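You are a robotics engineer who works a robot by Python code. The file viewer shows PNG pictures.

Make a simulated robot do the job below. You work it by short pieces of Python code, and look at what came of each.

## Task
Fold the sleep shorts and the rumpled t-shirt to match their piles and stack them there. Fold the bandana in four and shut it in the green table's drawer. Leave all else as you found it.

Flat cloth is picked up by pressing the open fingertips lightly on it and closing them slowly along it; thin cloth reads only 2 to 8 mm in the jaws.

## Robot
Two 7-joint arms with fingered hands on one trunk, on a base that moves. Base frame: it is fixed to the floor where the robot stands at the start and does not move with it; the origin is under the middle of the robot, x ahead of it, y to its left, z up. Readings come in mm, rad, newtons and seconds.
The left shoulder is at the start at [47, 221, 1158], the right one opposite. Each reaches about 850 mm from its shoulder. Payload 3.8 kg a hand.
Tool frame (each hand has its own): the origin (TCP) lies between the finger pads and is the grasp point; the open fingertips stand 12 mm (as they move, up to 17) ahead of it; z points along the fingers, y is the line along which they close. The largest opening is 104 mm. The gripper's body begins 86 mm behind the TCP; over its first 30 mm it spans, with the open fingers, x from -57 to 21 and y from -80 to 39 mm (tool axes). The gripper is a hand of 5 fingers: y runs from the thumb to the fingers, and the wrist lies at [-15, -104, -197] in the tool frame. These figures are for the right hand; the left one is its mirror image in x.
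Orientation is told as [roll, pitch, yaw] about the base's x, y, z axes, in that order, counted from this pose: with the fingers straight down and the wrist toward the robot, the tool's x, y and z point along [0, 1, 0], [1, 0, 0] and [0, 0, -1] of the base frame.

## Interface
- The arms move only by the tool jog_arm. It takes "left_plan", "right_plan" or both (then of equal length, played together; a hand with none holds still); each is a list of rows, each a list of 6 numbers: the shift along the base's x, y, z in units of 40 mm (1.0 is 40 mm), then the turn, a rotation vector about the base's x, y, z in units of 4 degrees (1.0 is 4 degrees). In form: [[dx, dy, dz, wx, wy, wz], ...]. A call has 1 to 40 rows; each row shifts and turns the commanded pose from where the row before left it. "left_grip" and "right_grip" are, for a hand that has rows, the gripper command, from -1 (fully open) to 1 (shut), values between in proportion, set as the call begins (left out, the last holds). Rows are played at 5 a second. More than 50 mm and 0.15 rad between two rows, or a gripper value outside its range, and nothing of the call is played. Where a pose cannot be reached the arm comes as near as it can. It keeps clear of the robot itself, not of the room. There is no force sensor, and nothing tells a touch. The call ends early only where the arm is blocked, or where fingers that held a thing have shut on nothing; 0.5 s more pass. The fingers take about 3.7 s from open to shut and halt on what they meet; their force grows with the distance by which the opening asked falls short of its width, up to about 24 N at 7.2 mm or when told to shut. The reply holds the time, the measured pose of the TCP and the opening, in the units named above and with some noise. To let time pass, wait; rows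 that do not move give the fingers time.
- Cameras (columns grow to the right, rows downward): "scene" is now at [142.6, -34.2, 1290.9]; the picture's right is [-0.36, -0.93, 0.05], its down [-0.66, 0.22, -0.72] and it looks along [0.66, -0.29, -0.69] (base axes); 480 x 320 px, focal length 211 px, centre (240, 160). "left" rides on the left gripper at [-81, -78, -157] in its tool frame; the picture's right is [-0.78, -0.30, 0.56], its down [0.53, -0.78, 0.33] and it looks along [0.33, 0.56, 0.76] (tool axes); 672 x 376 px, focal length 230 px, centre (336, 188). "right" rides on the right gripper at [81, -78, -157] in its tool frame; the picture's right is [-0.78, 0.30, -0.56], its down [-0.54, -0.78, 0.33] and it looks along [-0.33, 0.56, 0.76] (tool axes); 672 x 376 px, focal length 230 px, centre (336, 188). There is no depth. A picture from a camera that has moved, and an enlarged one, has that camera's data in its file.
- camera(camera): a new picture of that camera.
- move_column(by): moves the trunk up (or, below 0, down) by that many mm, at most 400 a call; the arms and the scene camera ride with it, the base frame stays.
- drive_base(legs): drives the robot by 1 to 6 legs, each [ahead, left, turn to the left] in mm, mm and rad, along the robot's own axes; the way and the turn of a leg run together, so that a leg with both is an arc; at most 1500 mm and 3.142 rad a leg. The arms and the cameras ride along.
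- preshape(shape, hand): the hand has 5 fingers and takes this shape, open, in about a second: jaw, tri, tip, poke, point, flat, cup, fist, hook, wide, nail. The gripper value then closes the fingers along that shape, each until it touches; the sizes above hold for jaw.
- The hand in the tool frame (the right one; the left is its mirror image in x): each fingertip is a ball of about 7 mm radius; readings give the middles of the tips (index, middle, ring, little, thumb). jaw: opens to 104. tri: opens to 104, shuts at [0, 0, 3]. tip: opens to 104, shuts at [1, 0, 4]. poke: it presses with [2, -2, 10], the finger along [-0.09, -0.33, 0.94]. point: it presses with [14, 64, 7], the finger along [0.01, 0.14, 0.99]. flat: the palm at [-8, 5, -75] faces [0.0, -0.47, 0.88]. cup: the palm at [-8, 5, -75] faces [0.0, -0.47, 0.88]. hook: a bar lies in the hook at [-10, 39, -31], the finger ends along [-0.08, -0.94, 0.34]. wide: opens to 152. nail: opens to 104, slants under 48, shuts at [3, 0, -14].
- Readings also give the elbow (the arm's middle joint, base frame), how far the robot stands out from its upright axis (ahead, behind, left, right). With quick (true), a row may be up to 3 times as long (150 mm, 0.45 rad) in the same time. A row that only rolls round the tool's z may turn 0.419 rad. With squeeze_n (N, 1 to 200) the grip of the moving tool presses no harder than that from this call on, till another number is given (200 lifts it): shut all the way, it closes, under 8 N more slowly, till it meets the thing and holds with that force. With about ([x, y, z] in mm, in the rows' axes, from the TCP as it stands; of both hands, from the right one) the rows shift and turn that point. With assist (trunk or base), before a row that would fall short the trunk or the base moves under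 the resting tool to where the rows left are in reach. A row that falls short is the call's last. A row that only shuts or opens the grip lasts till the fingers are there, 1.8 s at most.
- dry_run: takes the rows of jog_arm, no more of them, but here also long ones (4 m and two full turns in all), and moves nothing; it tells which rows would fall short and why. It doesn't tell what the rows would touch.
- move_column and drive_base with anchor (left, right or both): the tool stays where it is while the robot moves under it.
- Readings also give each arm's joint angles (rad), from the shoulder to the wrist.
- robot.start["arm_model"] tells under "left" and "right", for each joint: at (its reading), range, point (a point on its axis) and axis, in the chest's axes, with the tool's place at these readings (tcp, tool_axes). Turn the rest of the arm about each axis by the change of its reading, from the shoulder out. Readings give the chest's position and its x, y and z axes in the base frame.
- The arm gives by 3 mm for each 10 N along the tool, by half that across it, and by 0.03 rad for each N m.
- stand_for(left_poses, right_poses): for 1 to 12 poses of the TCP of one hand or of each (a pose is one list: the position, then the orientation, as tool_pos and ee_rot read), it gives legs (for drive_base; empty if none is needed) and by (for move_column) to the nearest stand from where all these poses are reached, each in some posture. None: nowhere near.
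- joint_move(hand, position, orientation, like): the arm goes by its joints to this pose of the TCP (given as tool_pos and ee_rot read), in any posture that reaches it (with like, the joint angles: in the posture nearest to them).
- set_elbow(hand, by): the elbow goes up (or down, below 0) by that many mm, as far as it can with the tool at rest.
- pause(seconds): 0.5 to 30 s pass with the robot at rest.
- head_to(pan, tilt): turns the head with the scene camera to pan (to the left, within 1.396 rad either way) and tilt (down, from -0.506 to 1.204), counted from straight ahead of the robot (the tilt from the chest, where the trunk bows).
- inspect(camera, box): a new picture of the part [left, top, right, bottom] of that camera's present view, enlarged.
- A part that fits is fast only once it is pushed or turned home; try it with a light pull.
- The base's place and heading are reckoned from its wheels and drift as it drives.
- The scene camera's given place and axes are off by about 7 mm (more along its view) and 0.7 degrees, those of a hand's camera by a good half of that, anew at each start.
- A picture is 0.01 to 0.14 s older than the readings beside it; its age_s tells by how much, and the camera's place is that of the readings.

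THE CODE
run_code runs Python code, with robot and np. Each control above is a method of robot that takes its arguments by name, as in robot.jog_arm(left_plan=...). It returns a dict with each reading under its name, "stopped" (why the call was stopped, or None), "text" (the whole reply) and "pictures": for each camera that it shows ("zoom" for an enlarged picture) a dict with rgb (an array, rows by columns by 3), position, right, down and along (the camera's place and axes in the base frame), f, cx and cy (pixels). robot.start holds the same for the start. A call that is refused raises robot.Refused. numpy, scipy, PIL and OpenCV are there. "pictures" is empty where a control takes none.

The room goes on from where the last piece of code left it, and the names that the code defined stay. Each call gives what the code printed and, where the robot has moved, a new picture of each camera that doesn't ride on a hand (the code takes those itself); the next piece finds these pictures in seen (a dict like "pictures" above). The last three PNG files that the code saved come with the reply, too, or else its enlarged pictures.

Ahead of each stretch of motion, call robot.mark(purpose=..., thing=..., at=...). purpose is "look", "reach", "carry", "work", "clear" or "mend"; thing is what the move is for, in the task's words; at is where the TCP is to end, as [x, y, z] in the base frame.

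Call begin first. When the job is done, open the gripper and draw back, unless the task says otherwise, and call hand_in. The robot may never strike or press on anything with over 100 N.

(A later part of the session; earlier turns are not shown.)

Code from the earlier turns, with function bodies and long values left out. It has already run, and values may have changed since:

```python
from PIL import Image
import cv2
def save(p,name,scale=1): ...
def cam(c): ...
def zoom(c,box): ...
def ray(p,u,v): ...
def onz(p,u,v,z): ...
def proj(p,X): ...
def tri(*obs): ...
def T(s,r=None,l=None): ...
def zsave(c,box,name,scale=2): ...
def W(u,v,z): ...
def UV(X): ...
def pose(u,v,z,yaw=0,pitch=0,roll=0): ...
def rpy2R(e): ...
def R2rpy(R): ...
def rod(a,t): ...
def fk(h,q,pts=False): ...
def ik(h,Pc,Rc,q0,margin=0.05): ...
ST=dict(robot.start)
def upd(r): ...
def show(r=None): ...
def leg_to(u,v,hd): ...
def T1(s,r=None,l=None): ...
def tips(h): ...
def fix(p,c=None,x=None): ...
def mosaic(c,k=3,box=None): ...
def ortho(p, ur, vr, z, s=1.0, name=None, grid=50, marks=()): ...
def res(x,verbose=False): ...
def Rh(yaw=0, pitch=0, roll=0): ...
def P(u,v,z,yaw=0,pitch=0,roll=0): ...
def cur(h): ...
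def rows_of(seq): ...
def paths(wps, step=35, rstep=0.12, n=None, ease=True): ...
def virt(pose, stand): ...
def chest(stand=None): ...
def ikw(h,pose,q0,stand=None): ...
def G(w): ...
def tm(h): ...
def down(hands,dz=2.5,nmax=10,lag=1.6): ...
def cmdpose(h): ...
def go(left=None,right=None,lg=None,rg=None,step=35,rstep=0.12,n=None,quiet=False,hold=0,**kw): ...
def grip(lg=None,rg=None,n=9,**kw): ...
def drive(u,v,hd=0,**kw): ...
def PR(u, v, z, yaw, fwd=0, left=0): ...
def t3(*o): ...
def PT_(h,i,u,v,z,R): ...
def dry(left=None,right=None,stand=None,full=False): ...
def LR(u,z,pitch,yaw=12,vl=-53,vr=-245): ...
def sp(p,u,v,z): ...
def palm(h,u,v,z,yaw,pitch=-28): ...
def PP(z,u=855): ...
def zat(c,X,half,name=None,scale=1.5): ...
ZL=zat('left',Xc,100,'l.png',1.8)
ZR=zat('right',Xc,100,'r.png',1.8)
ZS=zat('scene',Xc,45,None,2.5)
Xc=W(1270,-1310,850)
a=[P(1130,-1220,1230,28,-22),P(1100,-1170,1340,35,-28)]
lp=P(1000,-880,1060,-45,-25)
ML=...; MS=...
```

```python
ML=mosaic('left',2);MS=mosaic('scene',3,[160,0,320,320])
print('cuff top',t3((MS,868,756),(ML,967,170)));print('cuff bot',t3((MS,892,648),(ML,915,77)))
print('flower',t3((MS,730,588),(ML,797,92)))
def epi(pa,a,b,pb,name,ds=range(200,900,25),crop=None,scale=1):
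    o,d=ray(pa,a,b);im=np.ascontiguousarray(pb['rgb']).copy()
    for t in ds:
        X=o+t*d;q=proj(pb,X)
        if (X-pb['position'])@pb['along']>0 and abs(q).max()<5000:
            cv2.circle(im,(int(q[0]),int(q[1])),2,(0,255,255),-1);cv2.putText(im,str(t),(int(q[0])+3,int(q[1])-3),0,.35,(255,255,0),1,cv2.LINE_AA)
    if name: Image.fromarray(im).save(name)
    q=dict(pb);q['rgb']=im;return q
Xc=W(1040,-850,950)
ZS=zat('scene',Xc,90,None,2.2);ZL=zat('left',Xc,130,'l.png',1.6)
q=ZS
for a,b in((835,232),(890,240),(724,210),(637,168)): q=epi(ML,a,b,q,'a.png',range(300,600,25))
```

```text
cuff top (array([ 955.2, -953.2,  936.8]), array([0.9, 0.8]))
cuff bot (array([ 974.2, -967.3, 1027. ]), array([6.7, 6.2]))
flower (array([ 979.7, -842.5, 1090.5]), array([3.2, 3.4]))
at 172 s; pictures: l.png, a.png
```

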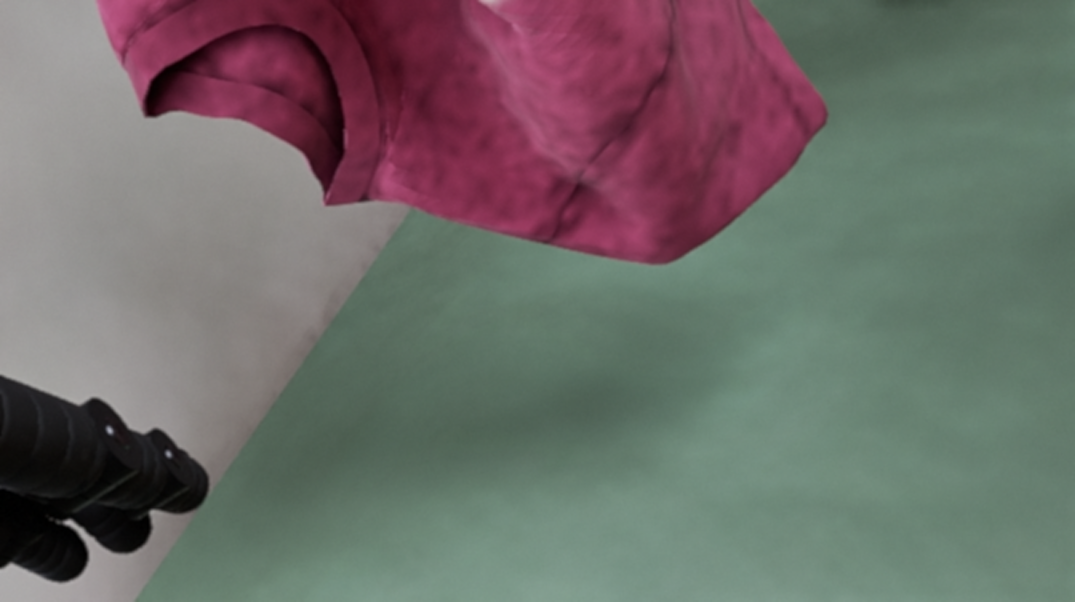

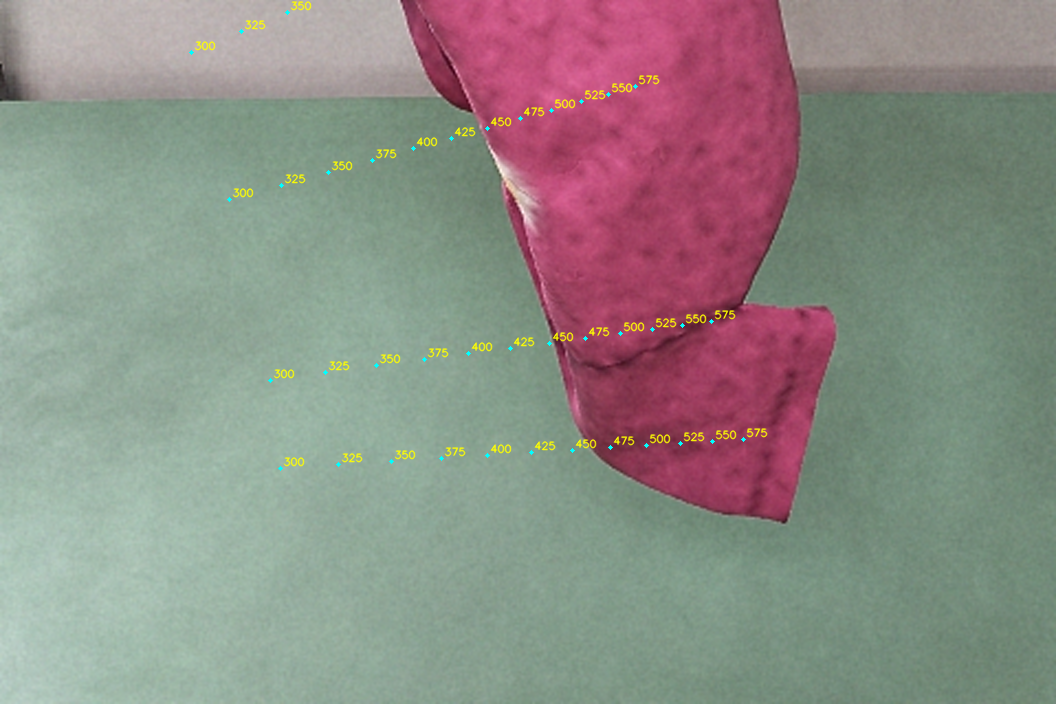

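```python
def at(p,a,b,t): o,d=ray(p,a,b);return UV(o+t*d)
print('shoulder tip',at(ML,835,232,460),'bend',at(ML,890,240,464))
for t in (460,480,500,520): print('collar',t,at(ML,724,210,t),'far collar',at(ML,637,168,t))
print(t3((MS,657,480),(ML,637,168)),t3((MS,727,592),(ML,724,210)))
print('seam mid',t3((ZS,600,367),(ZL,590,165)),'armpit',t3((ZS,742,303),(ML,892,82)))
print(UV(ML['position']))
Image.fromarray(MS['rgb'][420:800,600:940]).resize((850,950),Image.LANCZOS).save('a.png')
```

```text
shoulder tip [1030.8 -866.   965.4] bend [ 996.1 -877.6  935.6]
collar 460 [1100.  -838.7 1036.7] far collar [1137.  -818.3 1114.2]
collar 480 [1114.2 -851.6 1031.1] far collar [1152.8 -830.4 1112. ]
collar 500 [1128.4 -864.6 1025.6] far collar [1168.6 -842.4 1109.8]
collar 520 [1142.6 -877.5 1020. ] far collar [1184.4 -854.5 1107.6]
(array([1089.9, -783.2, 1119.9]), array([1.2, 1.3])) (array([1081.5, -837.1, 1026.6]), array([19.8, 19.5]))
seam mid (array([1001.5, -878.1,  986.5]), array([13.9, 14.2])) armpit (array([ 969.2, -928.7, 1041.6]), array([2.5, 1.2]))
[ 773.3 -541.3 1164.9]
at 172 s; pictures: a.png
```

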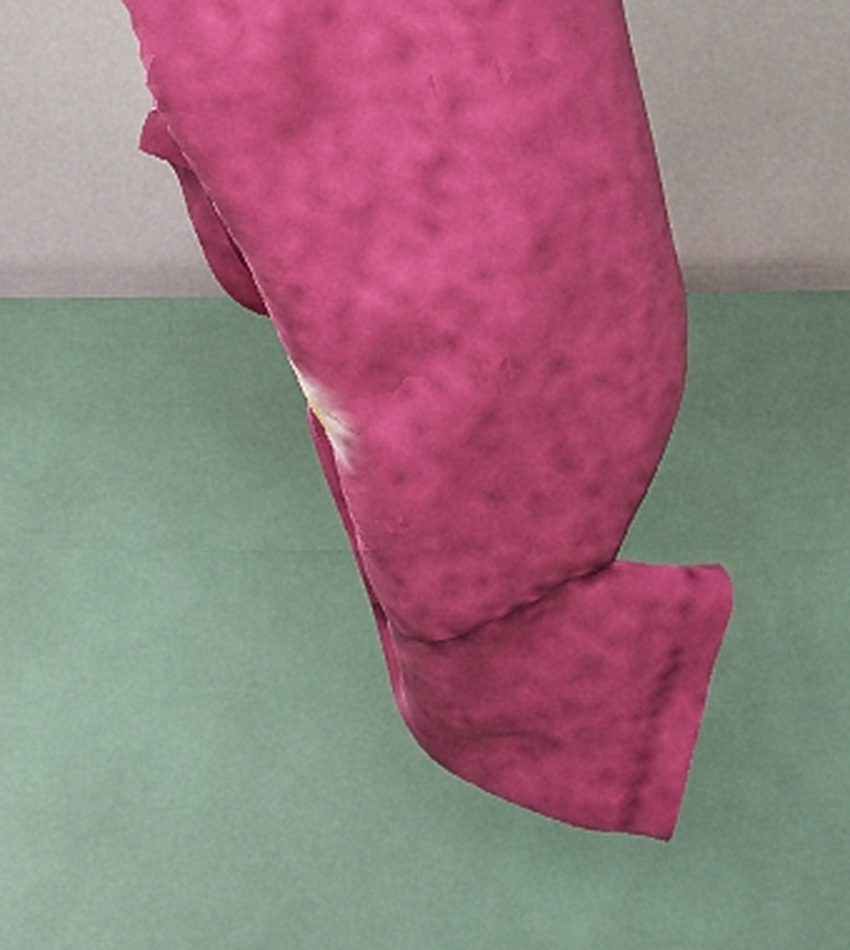

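```python
def RZY(zd,yd):
    # tool z and y given in table axes (u,v,up)
    z=W(*zd);z/=np.linalg.norm(z);y=W(*yd);y-=z*(y@z);y/=np.linalg.norm(y);return np.array([np.cross(y,z),y,z]).T
def hd(a,el=0): a=np.radians(a);el=np.radians(el);return np.array([np.cos(a)*np.cos(el),np.sin(a)*np.cos(el),np.sin(el)])
ra=P(1020,-890,1400,112,-28)
Rl=RZY(hd(-80,15),hd(10));la=(W(1000,-720,1000),Rl)
ok=dry([la,(W(1015,-880,1035),Rl)],[ra])
print(ikw('left',la,ST['left_joint angles']),ikw('right',ra,ST['right_joint angles']))
```

```text
right hand would fall short: row 1, 2 (row 1: the arm is stretched; short by 14.0 mm and 0.297 rad; no clear posture reaches the last pose from here; it does with the base 100.0 mm ahead and 0.0 to the left and the trunk moved by 150.0; with assist the robot looks for a place from which the rows are in reach)
(array([ 0.2,  0.6, -0.4,  1.7,  2.8, -0.4, -0.4]), np.float64(0.0027749385709040144), np.float64(4.576394914193203e-05), array([ 642.8, -311.6,  972.6])) (array([ 2.1,  0.1, -0.9,  0.2,  2.3, -1.9, -1.2]), np.float64(28.006340442710258), np.float64(0.13605304025186712), array([ 984.6, -860.3, 1350.1]))
at 172 s; pictures: scene
```

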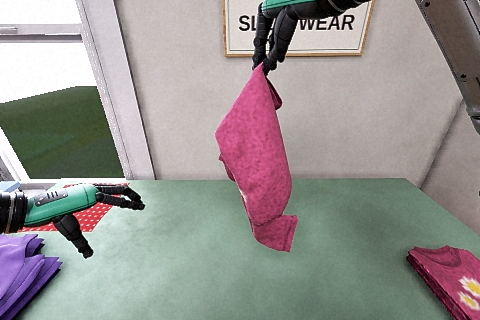

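```python
for ra in (P(950,-890,1380,105,-35),P(930,-900,1375,112,-35),P(950,-900,1370,100,-45)):
    print(ikw('right',ra,ST['right_joint angles'])[:3]);dry(None,[ra])
for az,el in ((-85,5),(-85,12),(-90,12),(-75,10)):
    Rl=RZY(hd(az,el),hd(az+90));la=(W(935,-760,985),Rl);lb=(W(945,-900,1010),Rl)
    print(az,el,ikw('left',la,ST['left_joint angles'])[0],ikw('left',lb,ST['left_joint angles'])[0]);dry([la,lb])
```

```text
(array([ 1.6,  0.1, -0.2,  0.9,  1.8, -1.9, -0.7]), np.float64(0.010875039159958248), np.float64(6.854407916799958e-05))
every row is in reach
(array([ 1.6,  0.2, -0.3,  0.9,  2. , -2. , -0.7]), np.float64(0.012180431424292934), np.float64(8.284113421426615e-05))
every row is in reach
(array([ 1.4,  0.2, -0.1,  1.2,  1.8, -1.8, -0.6]), np.float64(0.006009184253496731), np.float64(4.930826557706541e-05))
every row is in reach
-85 5 [ 0.1  0.8 -0.5  1.9  2.8 -0.3 -0.5] [ 0.4  0.6 -0.8  1.9  2.6  0.  -0.4]
every row is in reach
-85 12 [ 0.   0.7 -0.4  1.9  2.8 -0.4 -0.5] [ 0.7  0.7 -1.2  1.8  1.5  0.4  1. ]
every row is in reach
-90 12 [ 0.1  0.7 -0.5  1.8  2.8 -0.5 -0.4] [ 0.3  0.5 -0.8  1.8  2.7 -0.2 -0.5]
every row is in reach
-75 10 [ 0.6  1.1 -1.2  2.   1.4  0.6  1.2] [ 0.1  0.3 -0.6  1.9  2.4  0.1 -0.5]
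every row is in reach
at 172 s; pictures: scene
```

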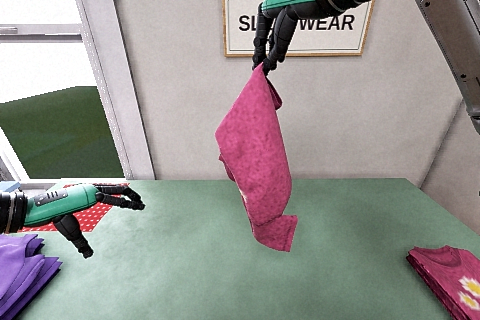

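```python
Rl=RZY(hd(-90,5),hd(0));la=(W(935,-740,990),Rl);ra=P(950,-900,1372,103,-42)
if dry([la],[ra]):
    robot.mark(purpose='reach',thing='t-shirt',at=W(950,-900,1000).tolist())
    r=go([la],[ra],rstep=.09,lg=G(80),hold=5)
    r=upd(robot.pause(seconds=1.5))
    ML=mosaic('left',2);MS=mosaic('scene',3,[160,0,320,320]);Image.fromarray(MS['rgb'][:,360:1080]).save('s.png');save(ML,'l.png')
```

```text
every row is in reach
left uvz [ 935.7 -740.1  990. ] rot [-1.66, 0.0, 0.23] w 78.4 q [0.07, 0.78, -0.37, 1.86, 2.52, -0.48, -0.18]
right uvz [ 949.8 -899.  1371.9] rot [0.0, -0.73, 2.03] w 0.0 q [1.53, 0.26, -0.27, 1.08, 1.99, -1.76, -0.68]
t 177.2 base [645.8, -706.1, 0.232] uv [ 467.8 -834.7    0. ] chest [642.5, -706.2, 1213.9] bow 0.079 out [600.0, 350.0, 500.0, 350.0]
at 180 s; pictures: scene, s.png, l.png
```

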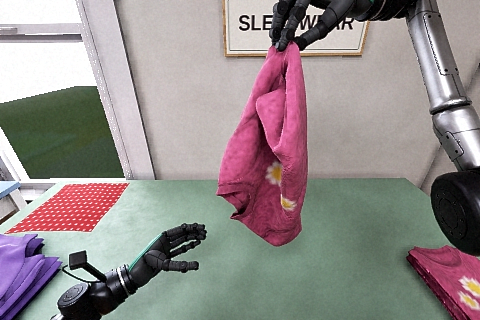

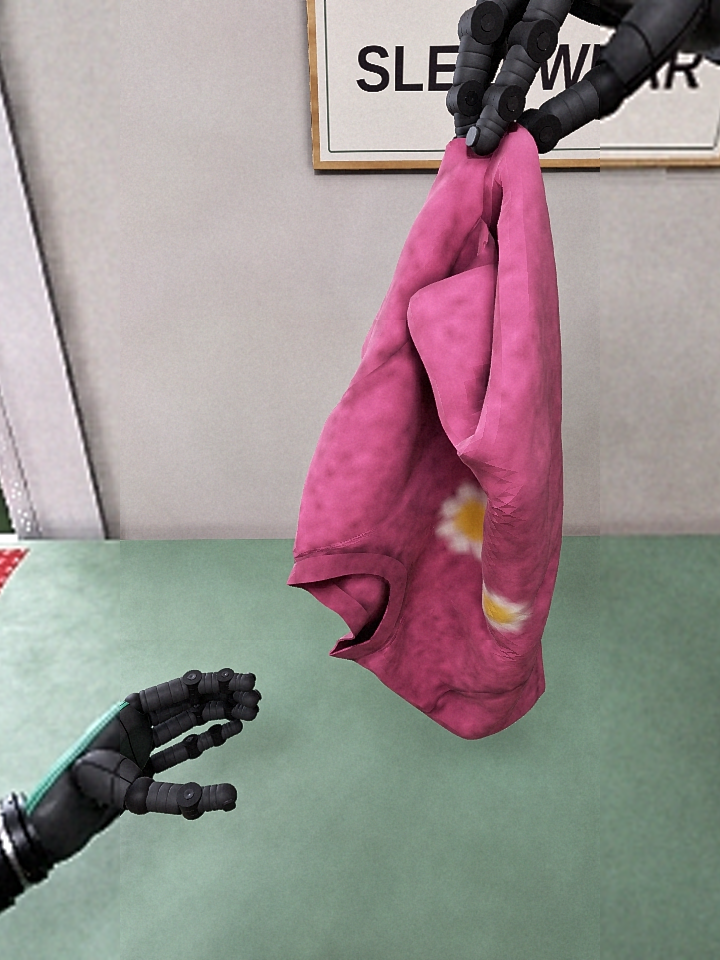

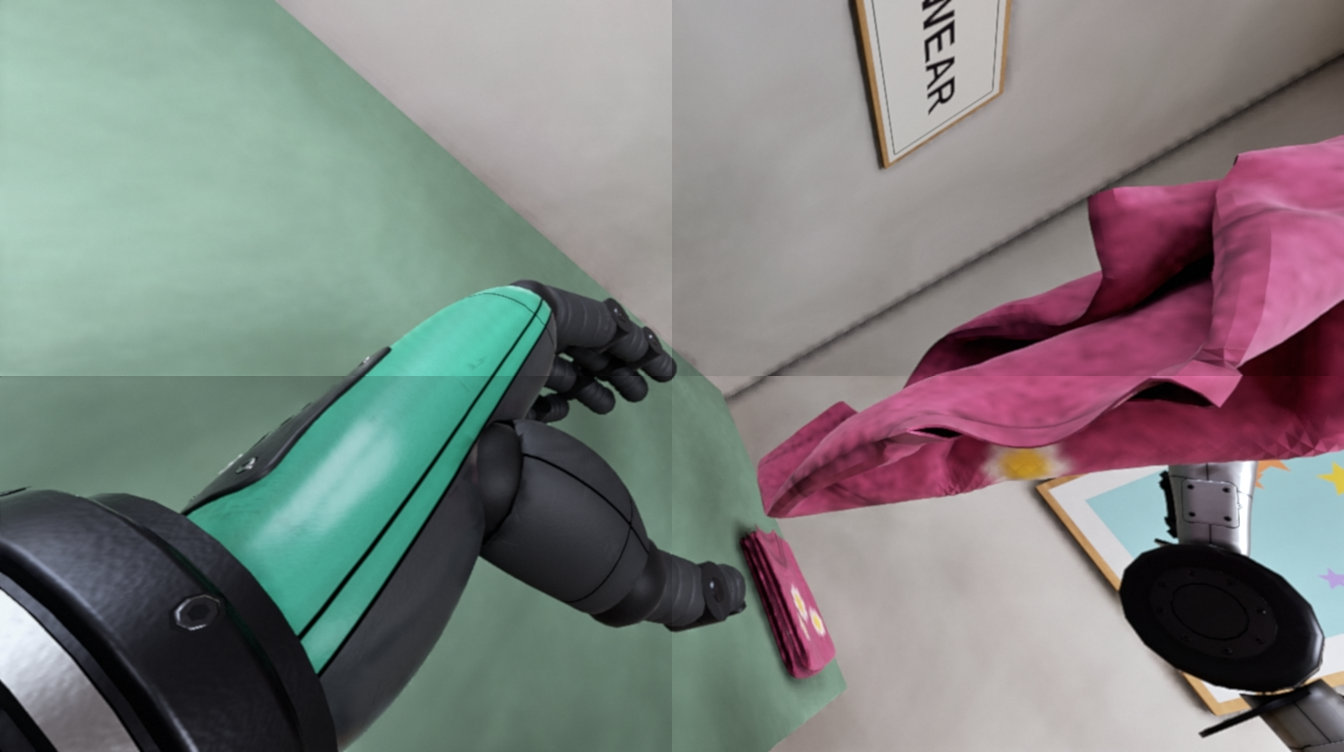

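```python
print('collar near',t3((MS,690,654),(ML,882,438)));print('collar far',t3((MS,648,583),(ML,1222,405)));print('bend',t3((MS,835,740),(ML,770,516)))
q=epi(MS,780,708,ML,None,range(380,640,20));q=epi(MS,720,663,q,None,range(380,640,20));Image.fromarray(q['rgb'][330:640,650:1050]).resize((1000,775),Image.LANCZOS).save('a.png')
for t in (480,500,520): print(at(MS,780,708,t))
```

```text
collar near (array([ 928.4, -816.1, 1066.7]), array([6.8, 9.1]))
collar far (array([ 880.9, -798.2, 1164. ]), array([4.4, 7.4]))
bend (array([ 941.4, -921.7,  971.5]), array([1.2, 1.1]))
[ 933.2 -877.5 1016.3]
[ 946.6 -879.3 1001.6]
[ 960.  -881.1  986.9]
at 180 s; pictures: a.png
```

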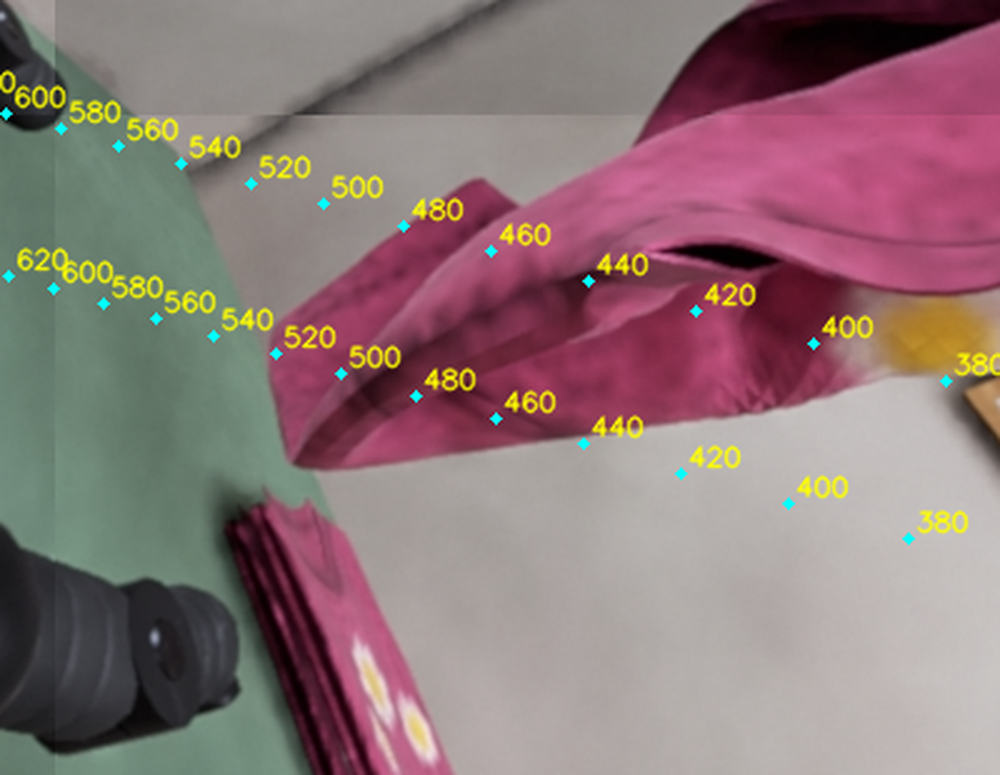

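```python
Rl=RZY(hd(-88,12),hd(2));a=[(W(938,-830,1003),Rl),(W(938,-892,1022),Rl)]
if dry(a):
    r=go(a,step=20,hold=2,lg=G(64))
    save(mosaic('left',2),'a.png')
    r=grip(lg=1,n=12);print(ST['left_fingertips'])
    ML=mosaic('left',2);MS=mosaic('scene',3,[160,100,320,320]);Image.fromarray(MS['rgb'][400:900,500:1000]).resize((900,900)).save('s.png');save(ML,'l.png')
```

```text
every row is in reach
left uvz [ 938.7 -892.3 1021.9] rot [-1.78, 0.0, 0.26] w 63.7 q [0.26, 0.48, -0.67, 1.88, 2.27, -0.15, -0.07]
right uvz [ 949.8 -899.1 1371.8] rot [0.0, -0.73, 2.03] w 0.0 q [1.53, 0.26, -0.26, 1.08, 1.99, -1.76, -0.68]
t 182.4 base [645.8, -706.1, 0.232] uv [ 467.8 -834.7    0. ] chest [642.5, -706.3, 1214.0] bow 0.079 out [600.0, 350.0, 410.0, 350.0]
widths 0.0 0.0
[[-7.2, 5.5, 4.7], [8.0, 2.4, 5.6], [27.7, -1.0, 0.0], [41.7, 1.8, -11.8], [-2.0, -8.3, 3.8]]
at 192 s; pictures: scene, a.png, s.png, l.png
```

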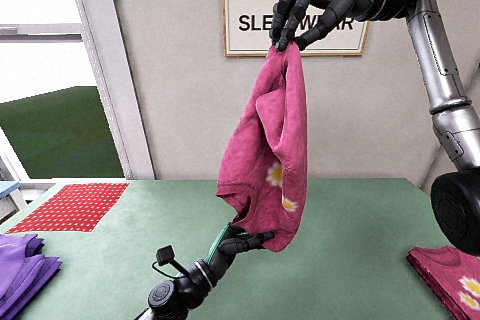

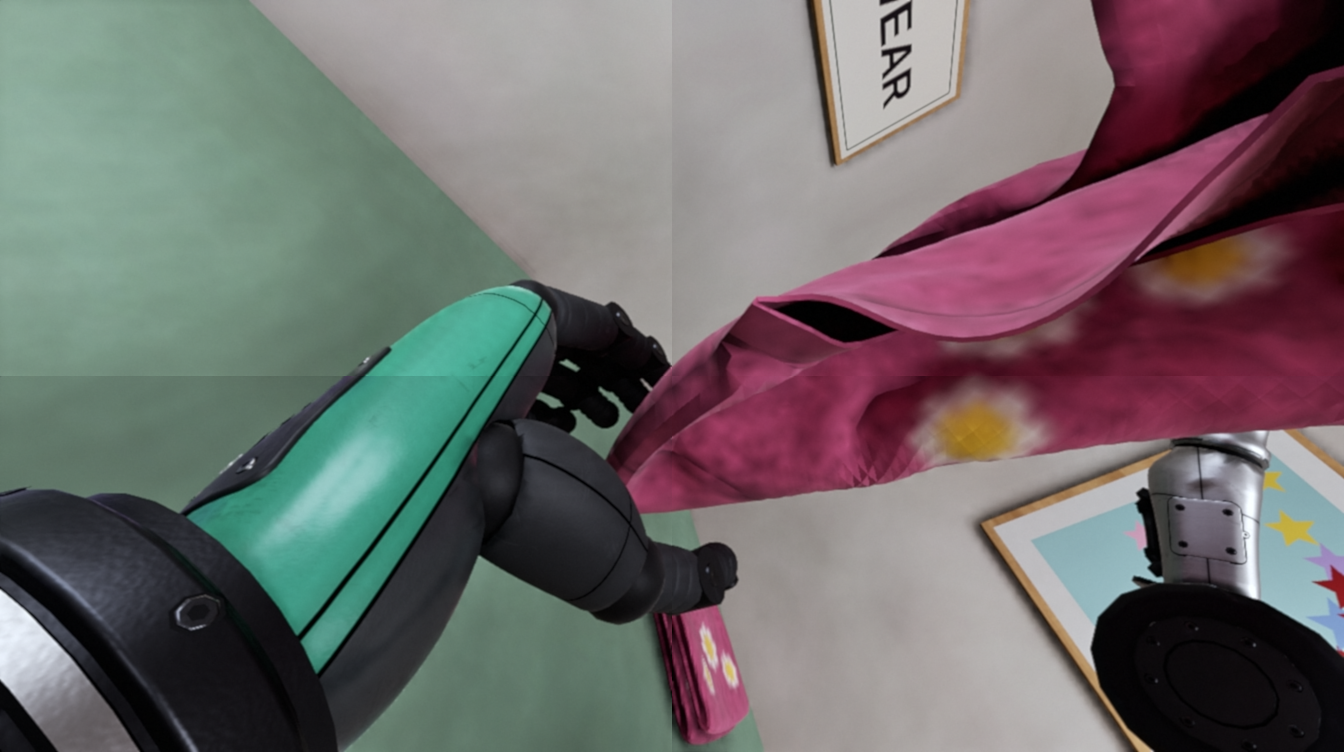

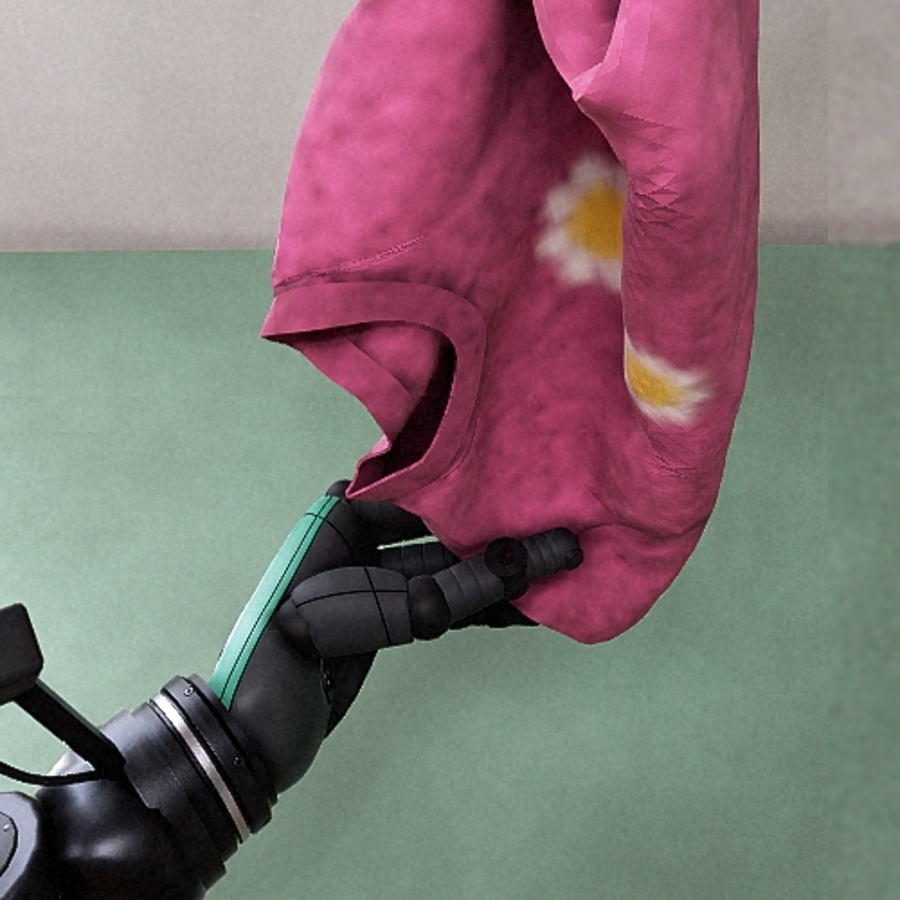

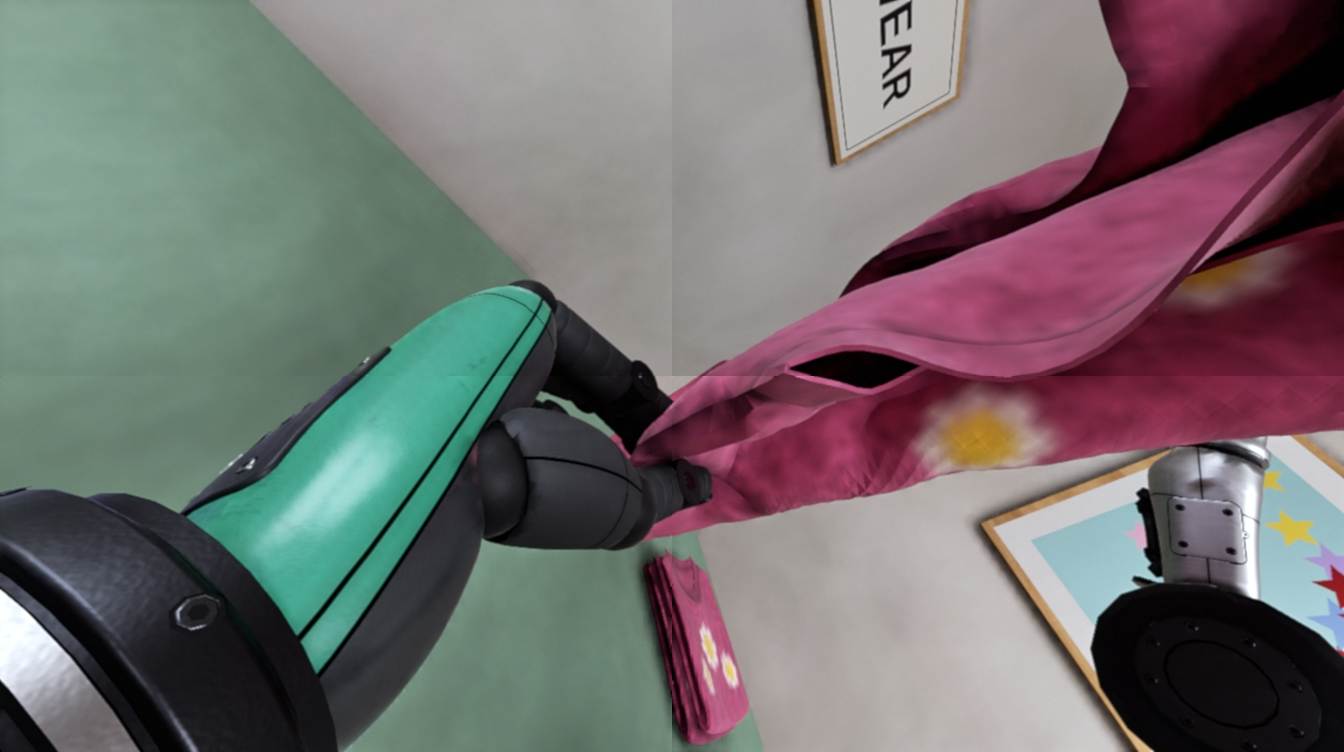

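```python
l1=(W(955,-850,1150),RZY(hd(-80,-30),hd(0)));l2=P(985,-790,1310,-8,-25)
r1=P(960,-1060,1330,90,-42);r2=P(960,-1075,1170,70,-40)
if dry([l1,l2],[r1,r2]):
    robot.mark(purpose='work',thing='t-shirt',at=l2[0].tolist())
    r=go([l1,l2],[r1,r2],step=25,rstep=.09)
    save(cam('scene'),'a.png',2)
    r3=(W(965,-1130,1130),RZY(hd(80,-25),hd(0)))
    r=grip(rg=G(70),n=3)
    r=go(right=[r3],step=20,rstep=.1,hold=8)
    MS=mosaic('scene',3,[160,0,320,320]);Image.fromarray(MS['rgb'][:,360:1080]).save('s.png');MR=mosaic('right',2);save(MR,'r.png')
```

```text
every row is in reach
left uvz [ 985.5 -790.8 1309.7] rot [0.0, -0.44, 0.09] w 0.0 q [1.54, 0.36, -0.71, 1.9, 0.64, -1.84, 0.79]
right uvz [  960.2 -1074.4  1169.4] rot [-0.0, -0.7, 1.46] w 0.0 q [0.67, 0.69, 0.14, 1.69, 1.87, -1.52, -0.76]
t 197.8 base [645.8, -706.1, 0.232] uv [ 467.8 -834.7    0. ] chest [642.6, -706.4, 1214.1] bow 0.079 out [540.0, 350.0, 380.0, 490.0]
widths 0.0 70.8
left uvz [ 985.8 -790.7 1310. ] rot [0.0, -0.44, 0.09] w 0.0 q [1.55, 0.36, -0.71, 1.9, 0.64, -1.84, 0.79]
right uvz [  965.1 -1129.9  1130. ] rot [1.14, -0.07, 0.09] w 70.8 q [0.18, 0.8, 0.39, 1.92, 1.64, -1.14, 0.6]
t 205.5 base [645.8, -706.1, 0.232] uv [ 467.8 -834.7    0. ] chest [642.5, -706.4, 1213.8] bow 0.079 out [560.0, 350.0, 380.0, 520.0]
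at 208 s; pictures: scene, a.png, s.png, r.png
```

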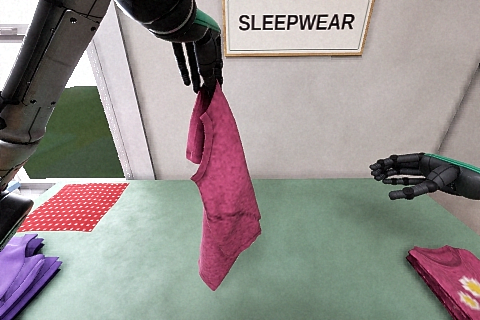

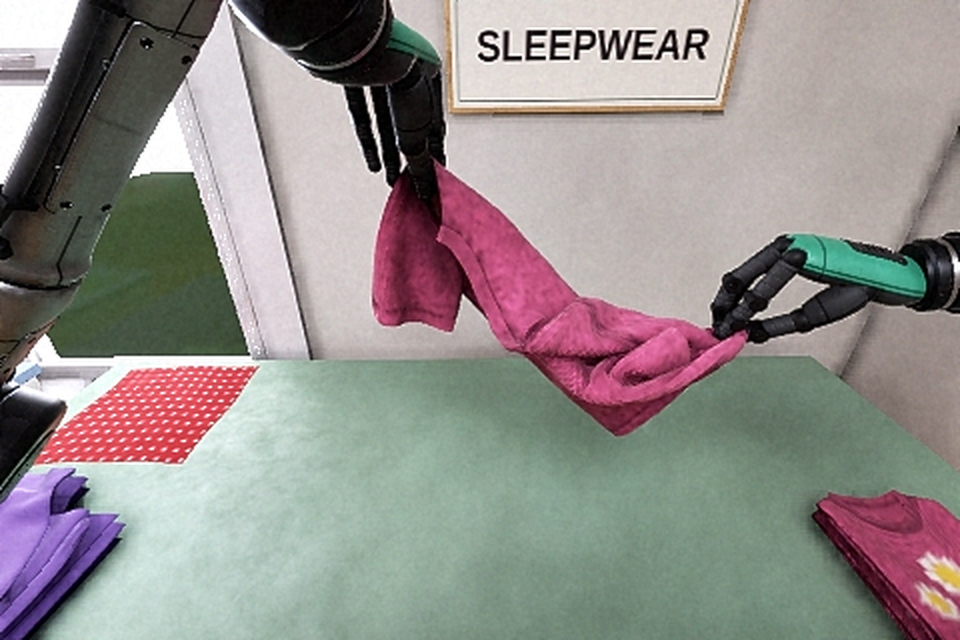

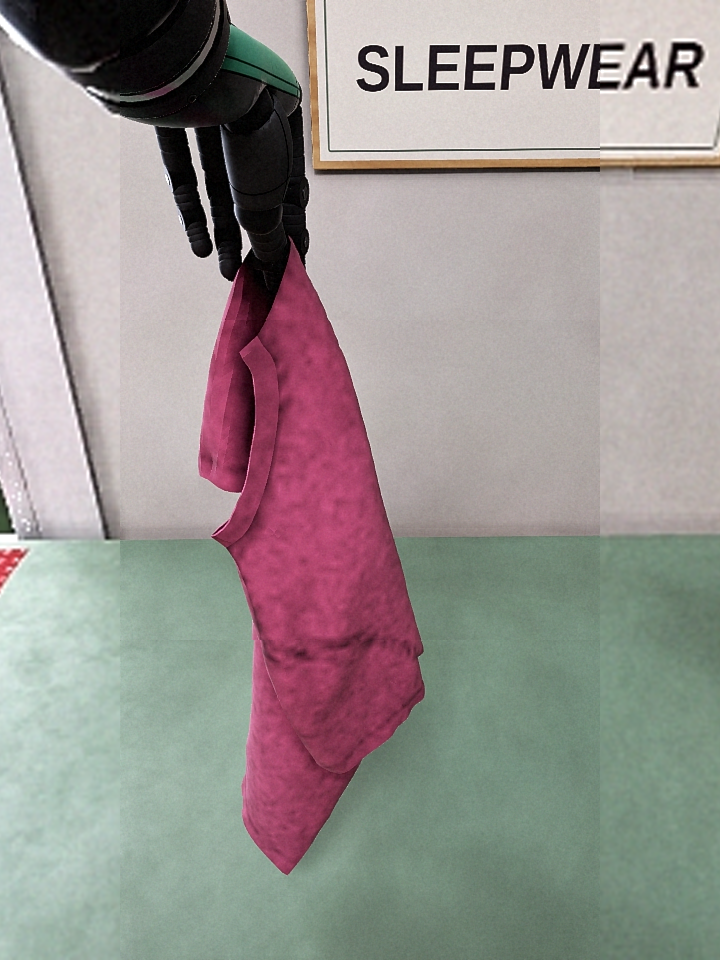

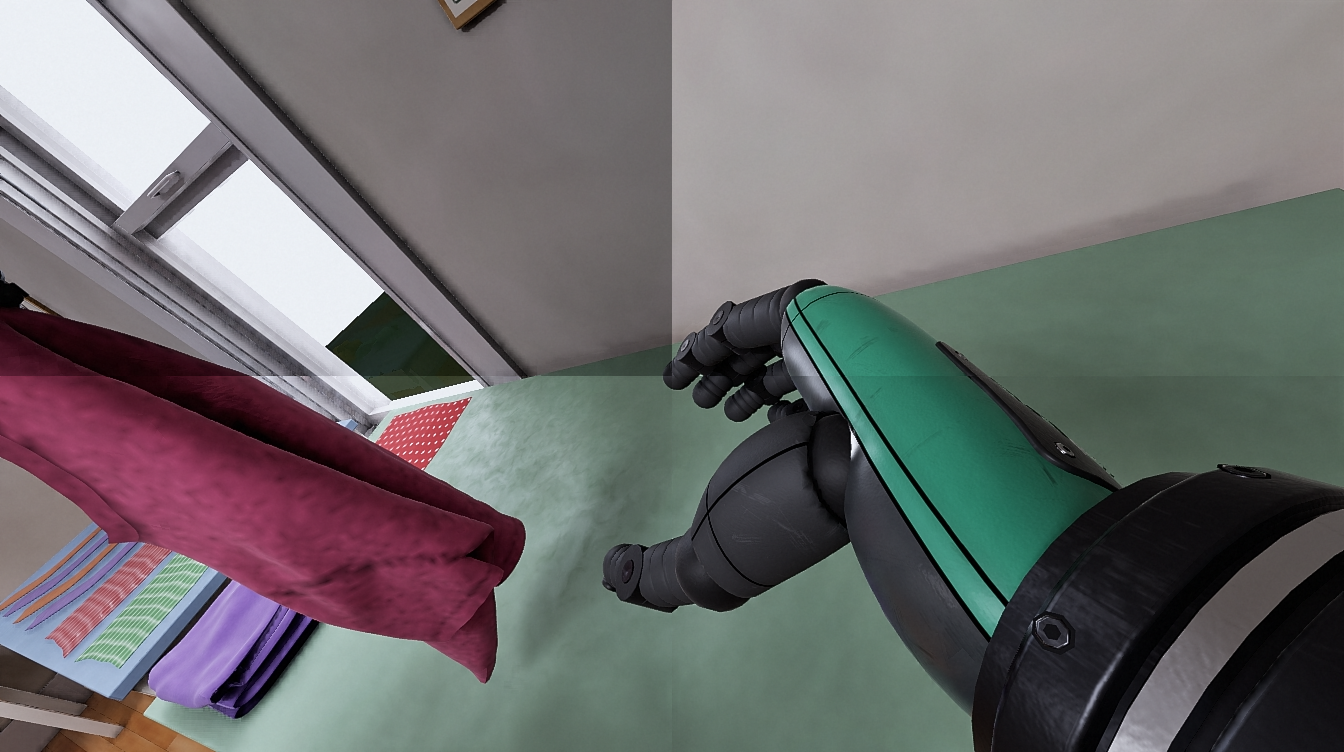

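```python
MS=mosaic('scene',3,[160,0,320,320]);MR=mosaic('right',2)
for n,a,b in (('collar',(573,537),(108,543)),('shoulder',(622,645),(290,608)),('cuff top',(695,773),(437,642)),('armpit',(780,655),(468,556)),('cuff bot',(785,698),(503,572)),('lowest',(647,875),(486,683))):
    print(n,t3((MS,*a),(MR,*b)))
Image.fromarray(MS['rgb'][480:900,520:860]).resize((680,840),Image.LANCZOS).save('a.png')
for yw in (50,60,70):
    lp=P(1050,-880,1310,yw,-25);print(yw,ikw('left',lp,ST['left_joint angles'])[:3]);dry([lp])
```

```text
collar (array([ 909. , -753.9, 1179.3]), array([2.5, 2.1]))
shoulder (array([ 918.4, -774.5, 1075.9]), array([17.2, 14.2]))
cuff top (array([ 924.9, -816.1,  958.6]), array([0.7, 0.6]))
armpit (array([ 977.1, -882.5, 1020.9]), array([3.8, 3.5]))
cuff bot (array([ 977.5, -886.8,  980.2]), array([1.5, 1.4]))
lowest (array([ 916.5, -774.5,  846.7]), array([0.8, 0.6]))
50 (array([ 2.2, -0.4, -1.6,  0.6,  0.9, -2. ,  1.5]), np.float64(5.986983607543072), np.float64(0.032875093111251495))
every row is in reach
60 (array([ 2.3, -0.4, -1.8,  0.6,  1.2, -2. ,  1.6]), np.float64(18.995219844430977), np.float64(0.11808886923147145))
left hand would fall short: row 1 (row 1: joint 2, 6 at its end (1 is at the shoulder); short by 13.0 mm and 0.14 rad; no clear posture reaches the last pose from here; it does with the base 71.0 mm ahead and -71.0 to the left; it does with the tool turned by [0.262, -0.436, -0.157] rad about the base axes; with assist the robot looks for a place from which the rows are in reach)
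70 (array([ 2.3, -0.4, -2. ,  0.7,  1.4, -2. ,  1.8]), np.float64(31.673864572273388), np.float64(0.21129888605190786))
left hand would fall short: row 1 (row 1: joint 2, 6 at its end (1 is at the shoulder); short by 20.0 mm and 0.279 rad; no clear posture reaches the last pose from here; it does with the base 71.0 mm ahead and -71.0 to the left and the trunk moved by 150.0; it does with the tool turned by [-0.052, -0.471, -0.227] rad about the base axes; with assist the robot looks for a place from which the rows are in reach)
at 208 s; pictures: scene, a.png
```

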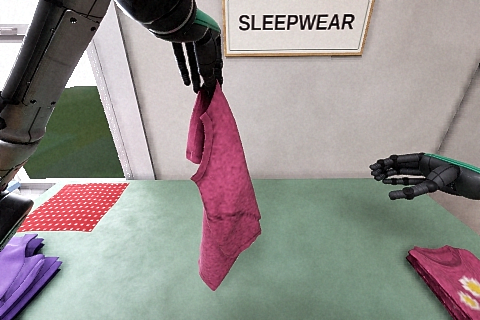

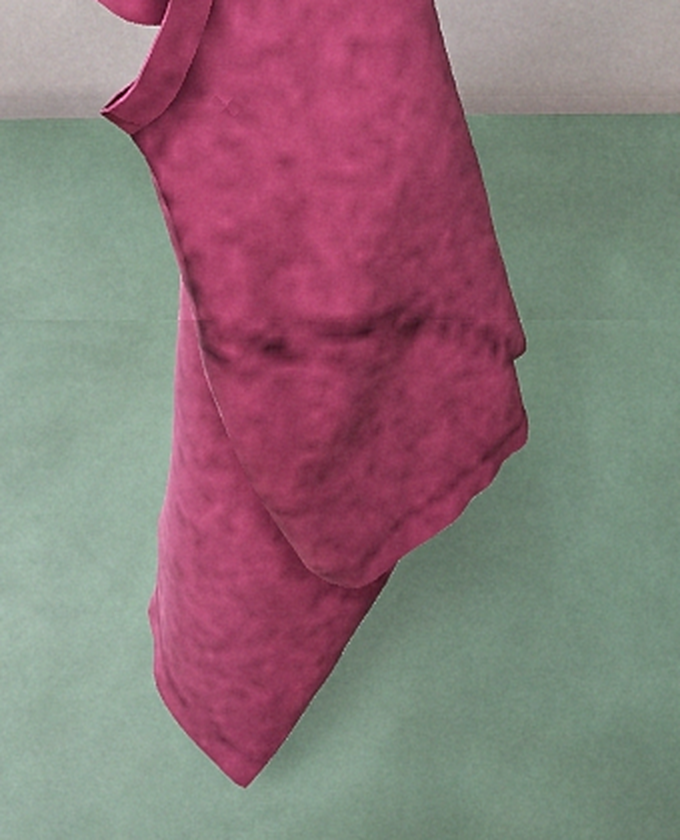

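```python
lp=P(1055,-815,1310,47,-28)
Rr=RZY(hd(18,0),hd(-72));ra=(W(925,-900,1075),Rr);rb=(W(1022,-868,1075),Rr)
ok=dry([lp,lp],[ra,rb]);print(ikw('right',ra,ST['right_joint angles']),ikw('right',rb,ST['right_joint angles']))
```

```text
right hand would fall short: row 1 (row 1: joint 4 at its end (1 is at the shoulder); short by 110.0 mm and 0.541 rad; another posture of the arm reaches the last pose; with assist the robot looks for a place from which the rows are in reach)
(array([ 0.2,  0.3, -0.9,  2.3, -1.2, -1.4,  2.6]), np.float64(0.01478421488704088), np.float64(0.0001501348148790705), array([ 789.5, -965.3,  928.1])) (array([ 0.4,  0.1, -0.8,  1.9, -1.1, -1.3,  2.7]), np.float64(0.03763479174701199), np.float64(0.00019062735070687385), array([ 835.2, -899.1,  936.7]))
at 208 s; pictures: scene
```

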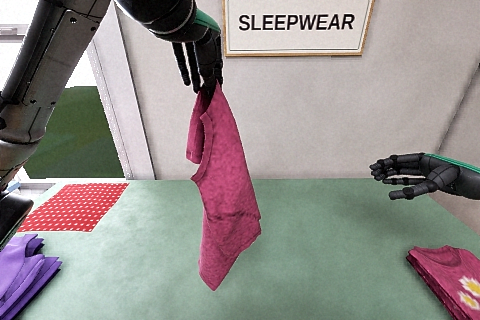

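```python
for az in (22,30):
  for wp in ((975,-1000,1085,50),(960,-960,1070,55),(990,-1010,1060,45)):
    Rr=RZY(hd(az,-5),hd(az-90));ra=(W(945,-895,1078),Rr);rb=(W(1020,-862,1072),Rr);rm=(W(*wp[:3]),RZY(hd(wp[3],-12),hd(wp[3]-88)))
    print(az,wp);ok=dry([lp,lp],[rm,ra,rb])
```

```text
22 (975, -1000, 1085, 50)
every row is in reach
22 (960, -960, 1070, 55)
every row is in reach
22 (990, -1010, 1060, 45)
every row is in reach
30 (975, -1000, 1085, 50)
every row is in reach
30 (960, -960, 1070, 55)
every row is in reach
30 (990, -1010, 1060, 45)
every row is in reach
at 208 s; pictures: scene
```

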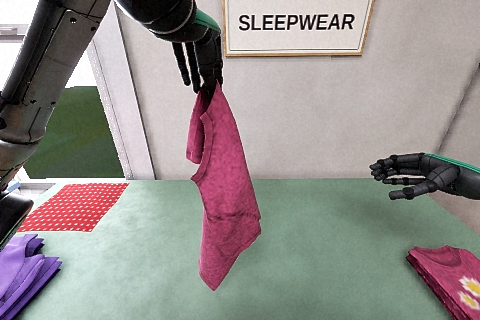

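```python
az=24;Rr=RZY(hd(az,-5),hd(az-90));ra=(W(945,-920,1078),Rr);rm=(W(965,-1010,1085),RZY(hd(50,-12),hd(-38)))
lm=P(1025,-803,1310,22,-27)
if dry([lm,lp],[rm,ra]):
    robot.mark(purpose='reach',thing='t-shirt',at=W(1020,-862,1072).tolist())
    r=go([lm,lp],[rm,ra],step=25,rstep=.09,rg=G(60),hold=8)
    MS=mosaic('scene',3,[160,0,320,320]);Image.fromarray(MS['rgb'][:,360:1080]).save('s.png');MR=mosaic('right',2);save(MR,'r.png')
```

```text
every row is in reach
left uvz [1055.4 -815.5 1309.8] rot [-0.0, -0.48, 1.05] w 0.0 q [2.13, -0.08, -1.55, 1.0, 0.8, -2.01, 1.5]
right uvz [ 945.6 -919.5 1078.7] rot [1.48, 0.0, -0.92] w 60.5 q [-0.05, 0.12, -0.61, 2.35, -1.03, -1.06, 2.32]
t 213.6 base [645.8, -706.1, 0.232] uv [ 467.8 -834.7    0. ] chest [642.4, -706.3, 1214.2] bow 0.078 out [600.0, 350.0, 310.0, 330.0]
at 214 s; pictures: scene, s.png, r.png
```

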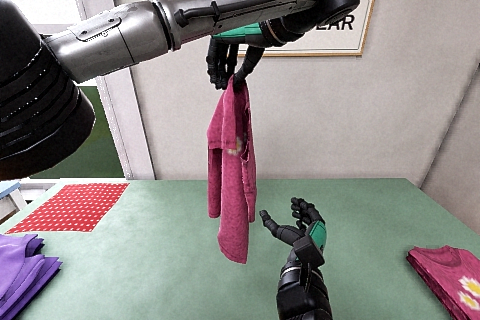

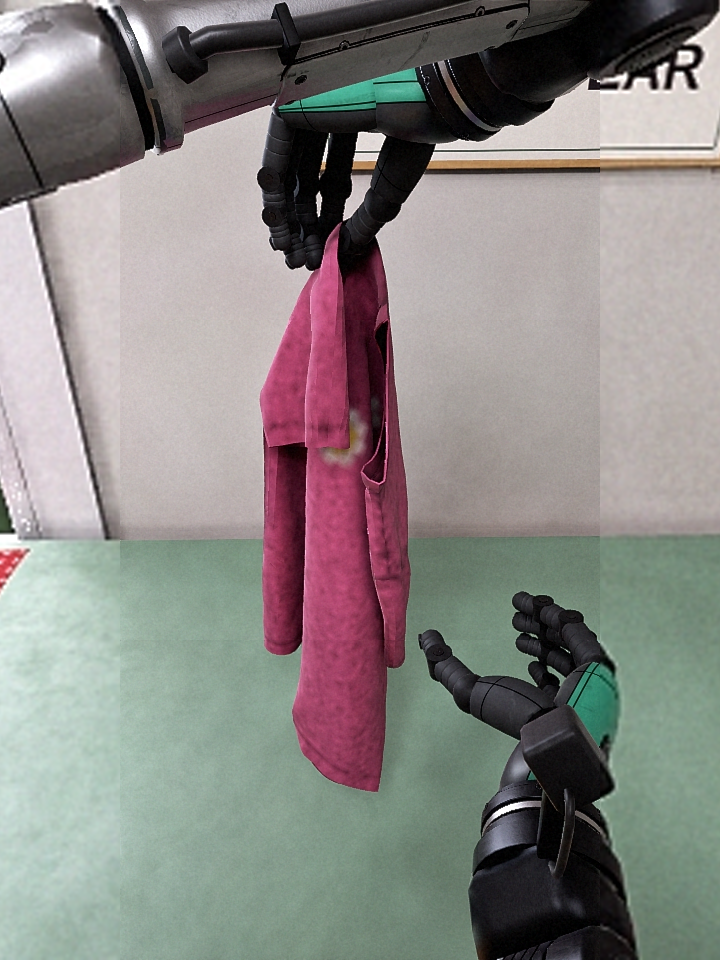

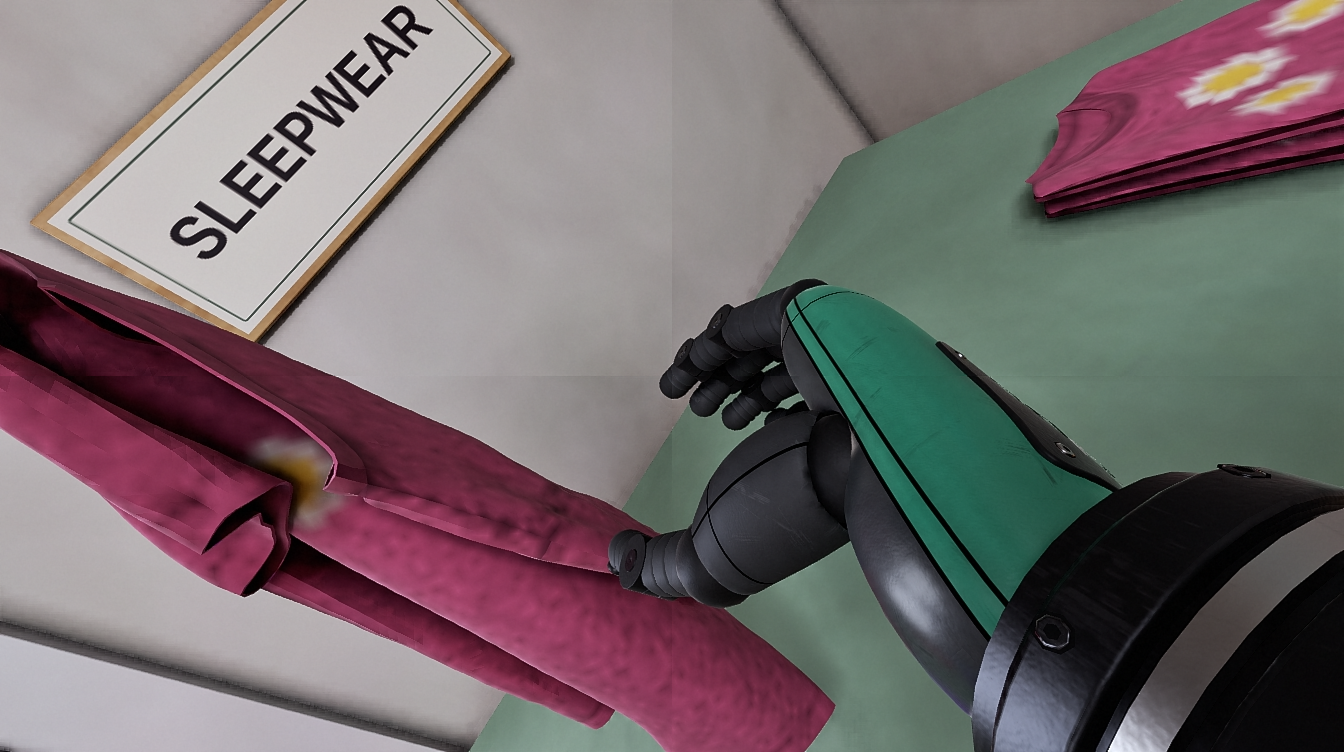

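```python
for n,a,b in (('collar',(724,484),(328,487)),('shoulder',(744,577),(541,558)),('flower',(703,440),(295,475)),('lowest',(738,791),(835,706)),('sleeve1',(708,448),(291,484))):
    print(n,t3((MS,*a),(MR,*b)))
ZS=zat('scene',W(1000,-850,1100),48,'a.png',2.2);ZR=zat('right',W(1000,-850,1110),110,'r.png',1.8)
save(mosaic('left',2),'l.png')
```

```text
collar (array([ 985. , -842.8, 1172.8]), array([ 6.5, 11.9]))
shoulder (array([1000.2, -853.4, 1080.7]), array([1.8, 2.9]))
flower (array([1026.7, -828.6, 1186.4]), array([ 6.1, 10.3]))
lowest (array([ 987.4, -851.4,  849.7]), array([2.6, 3.5]))
sleeve1 (array([1012.8, -830.8, 1185.5]), array([3.8, 6.6]))
at 214 s; pictures: a.png, r.png, l.png
```

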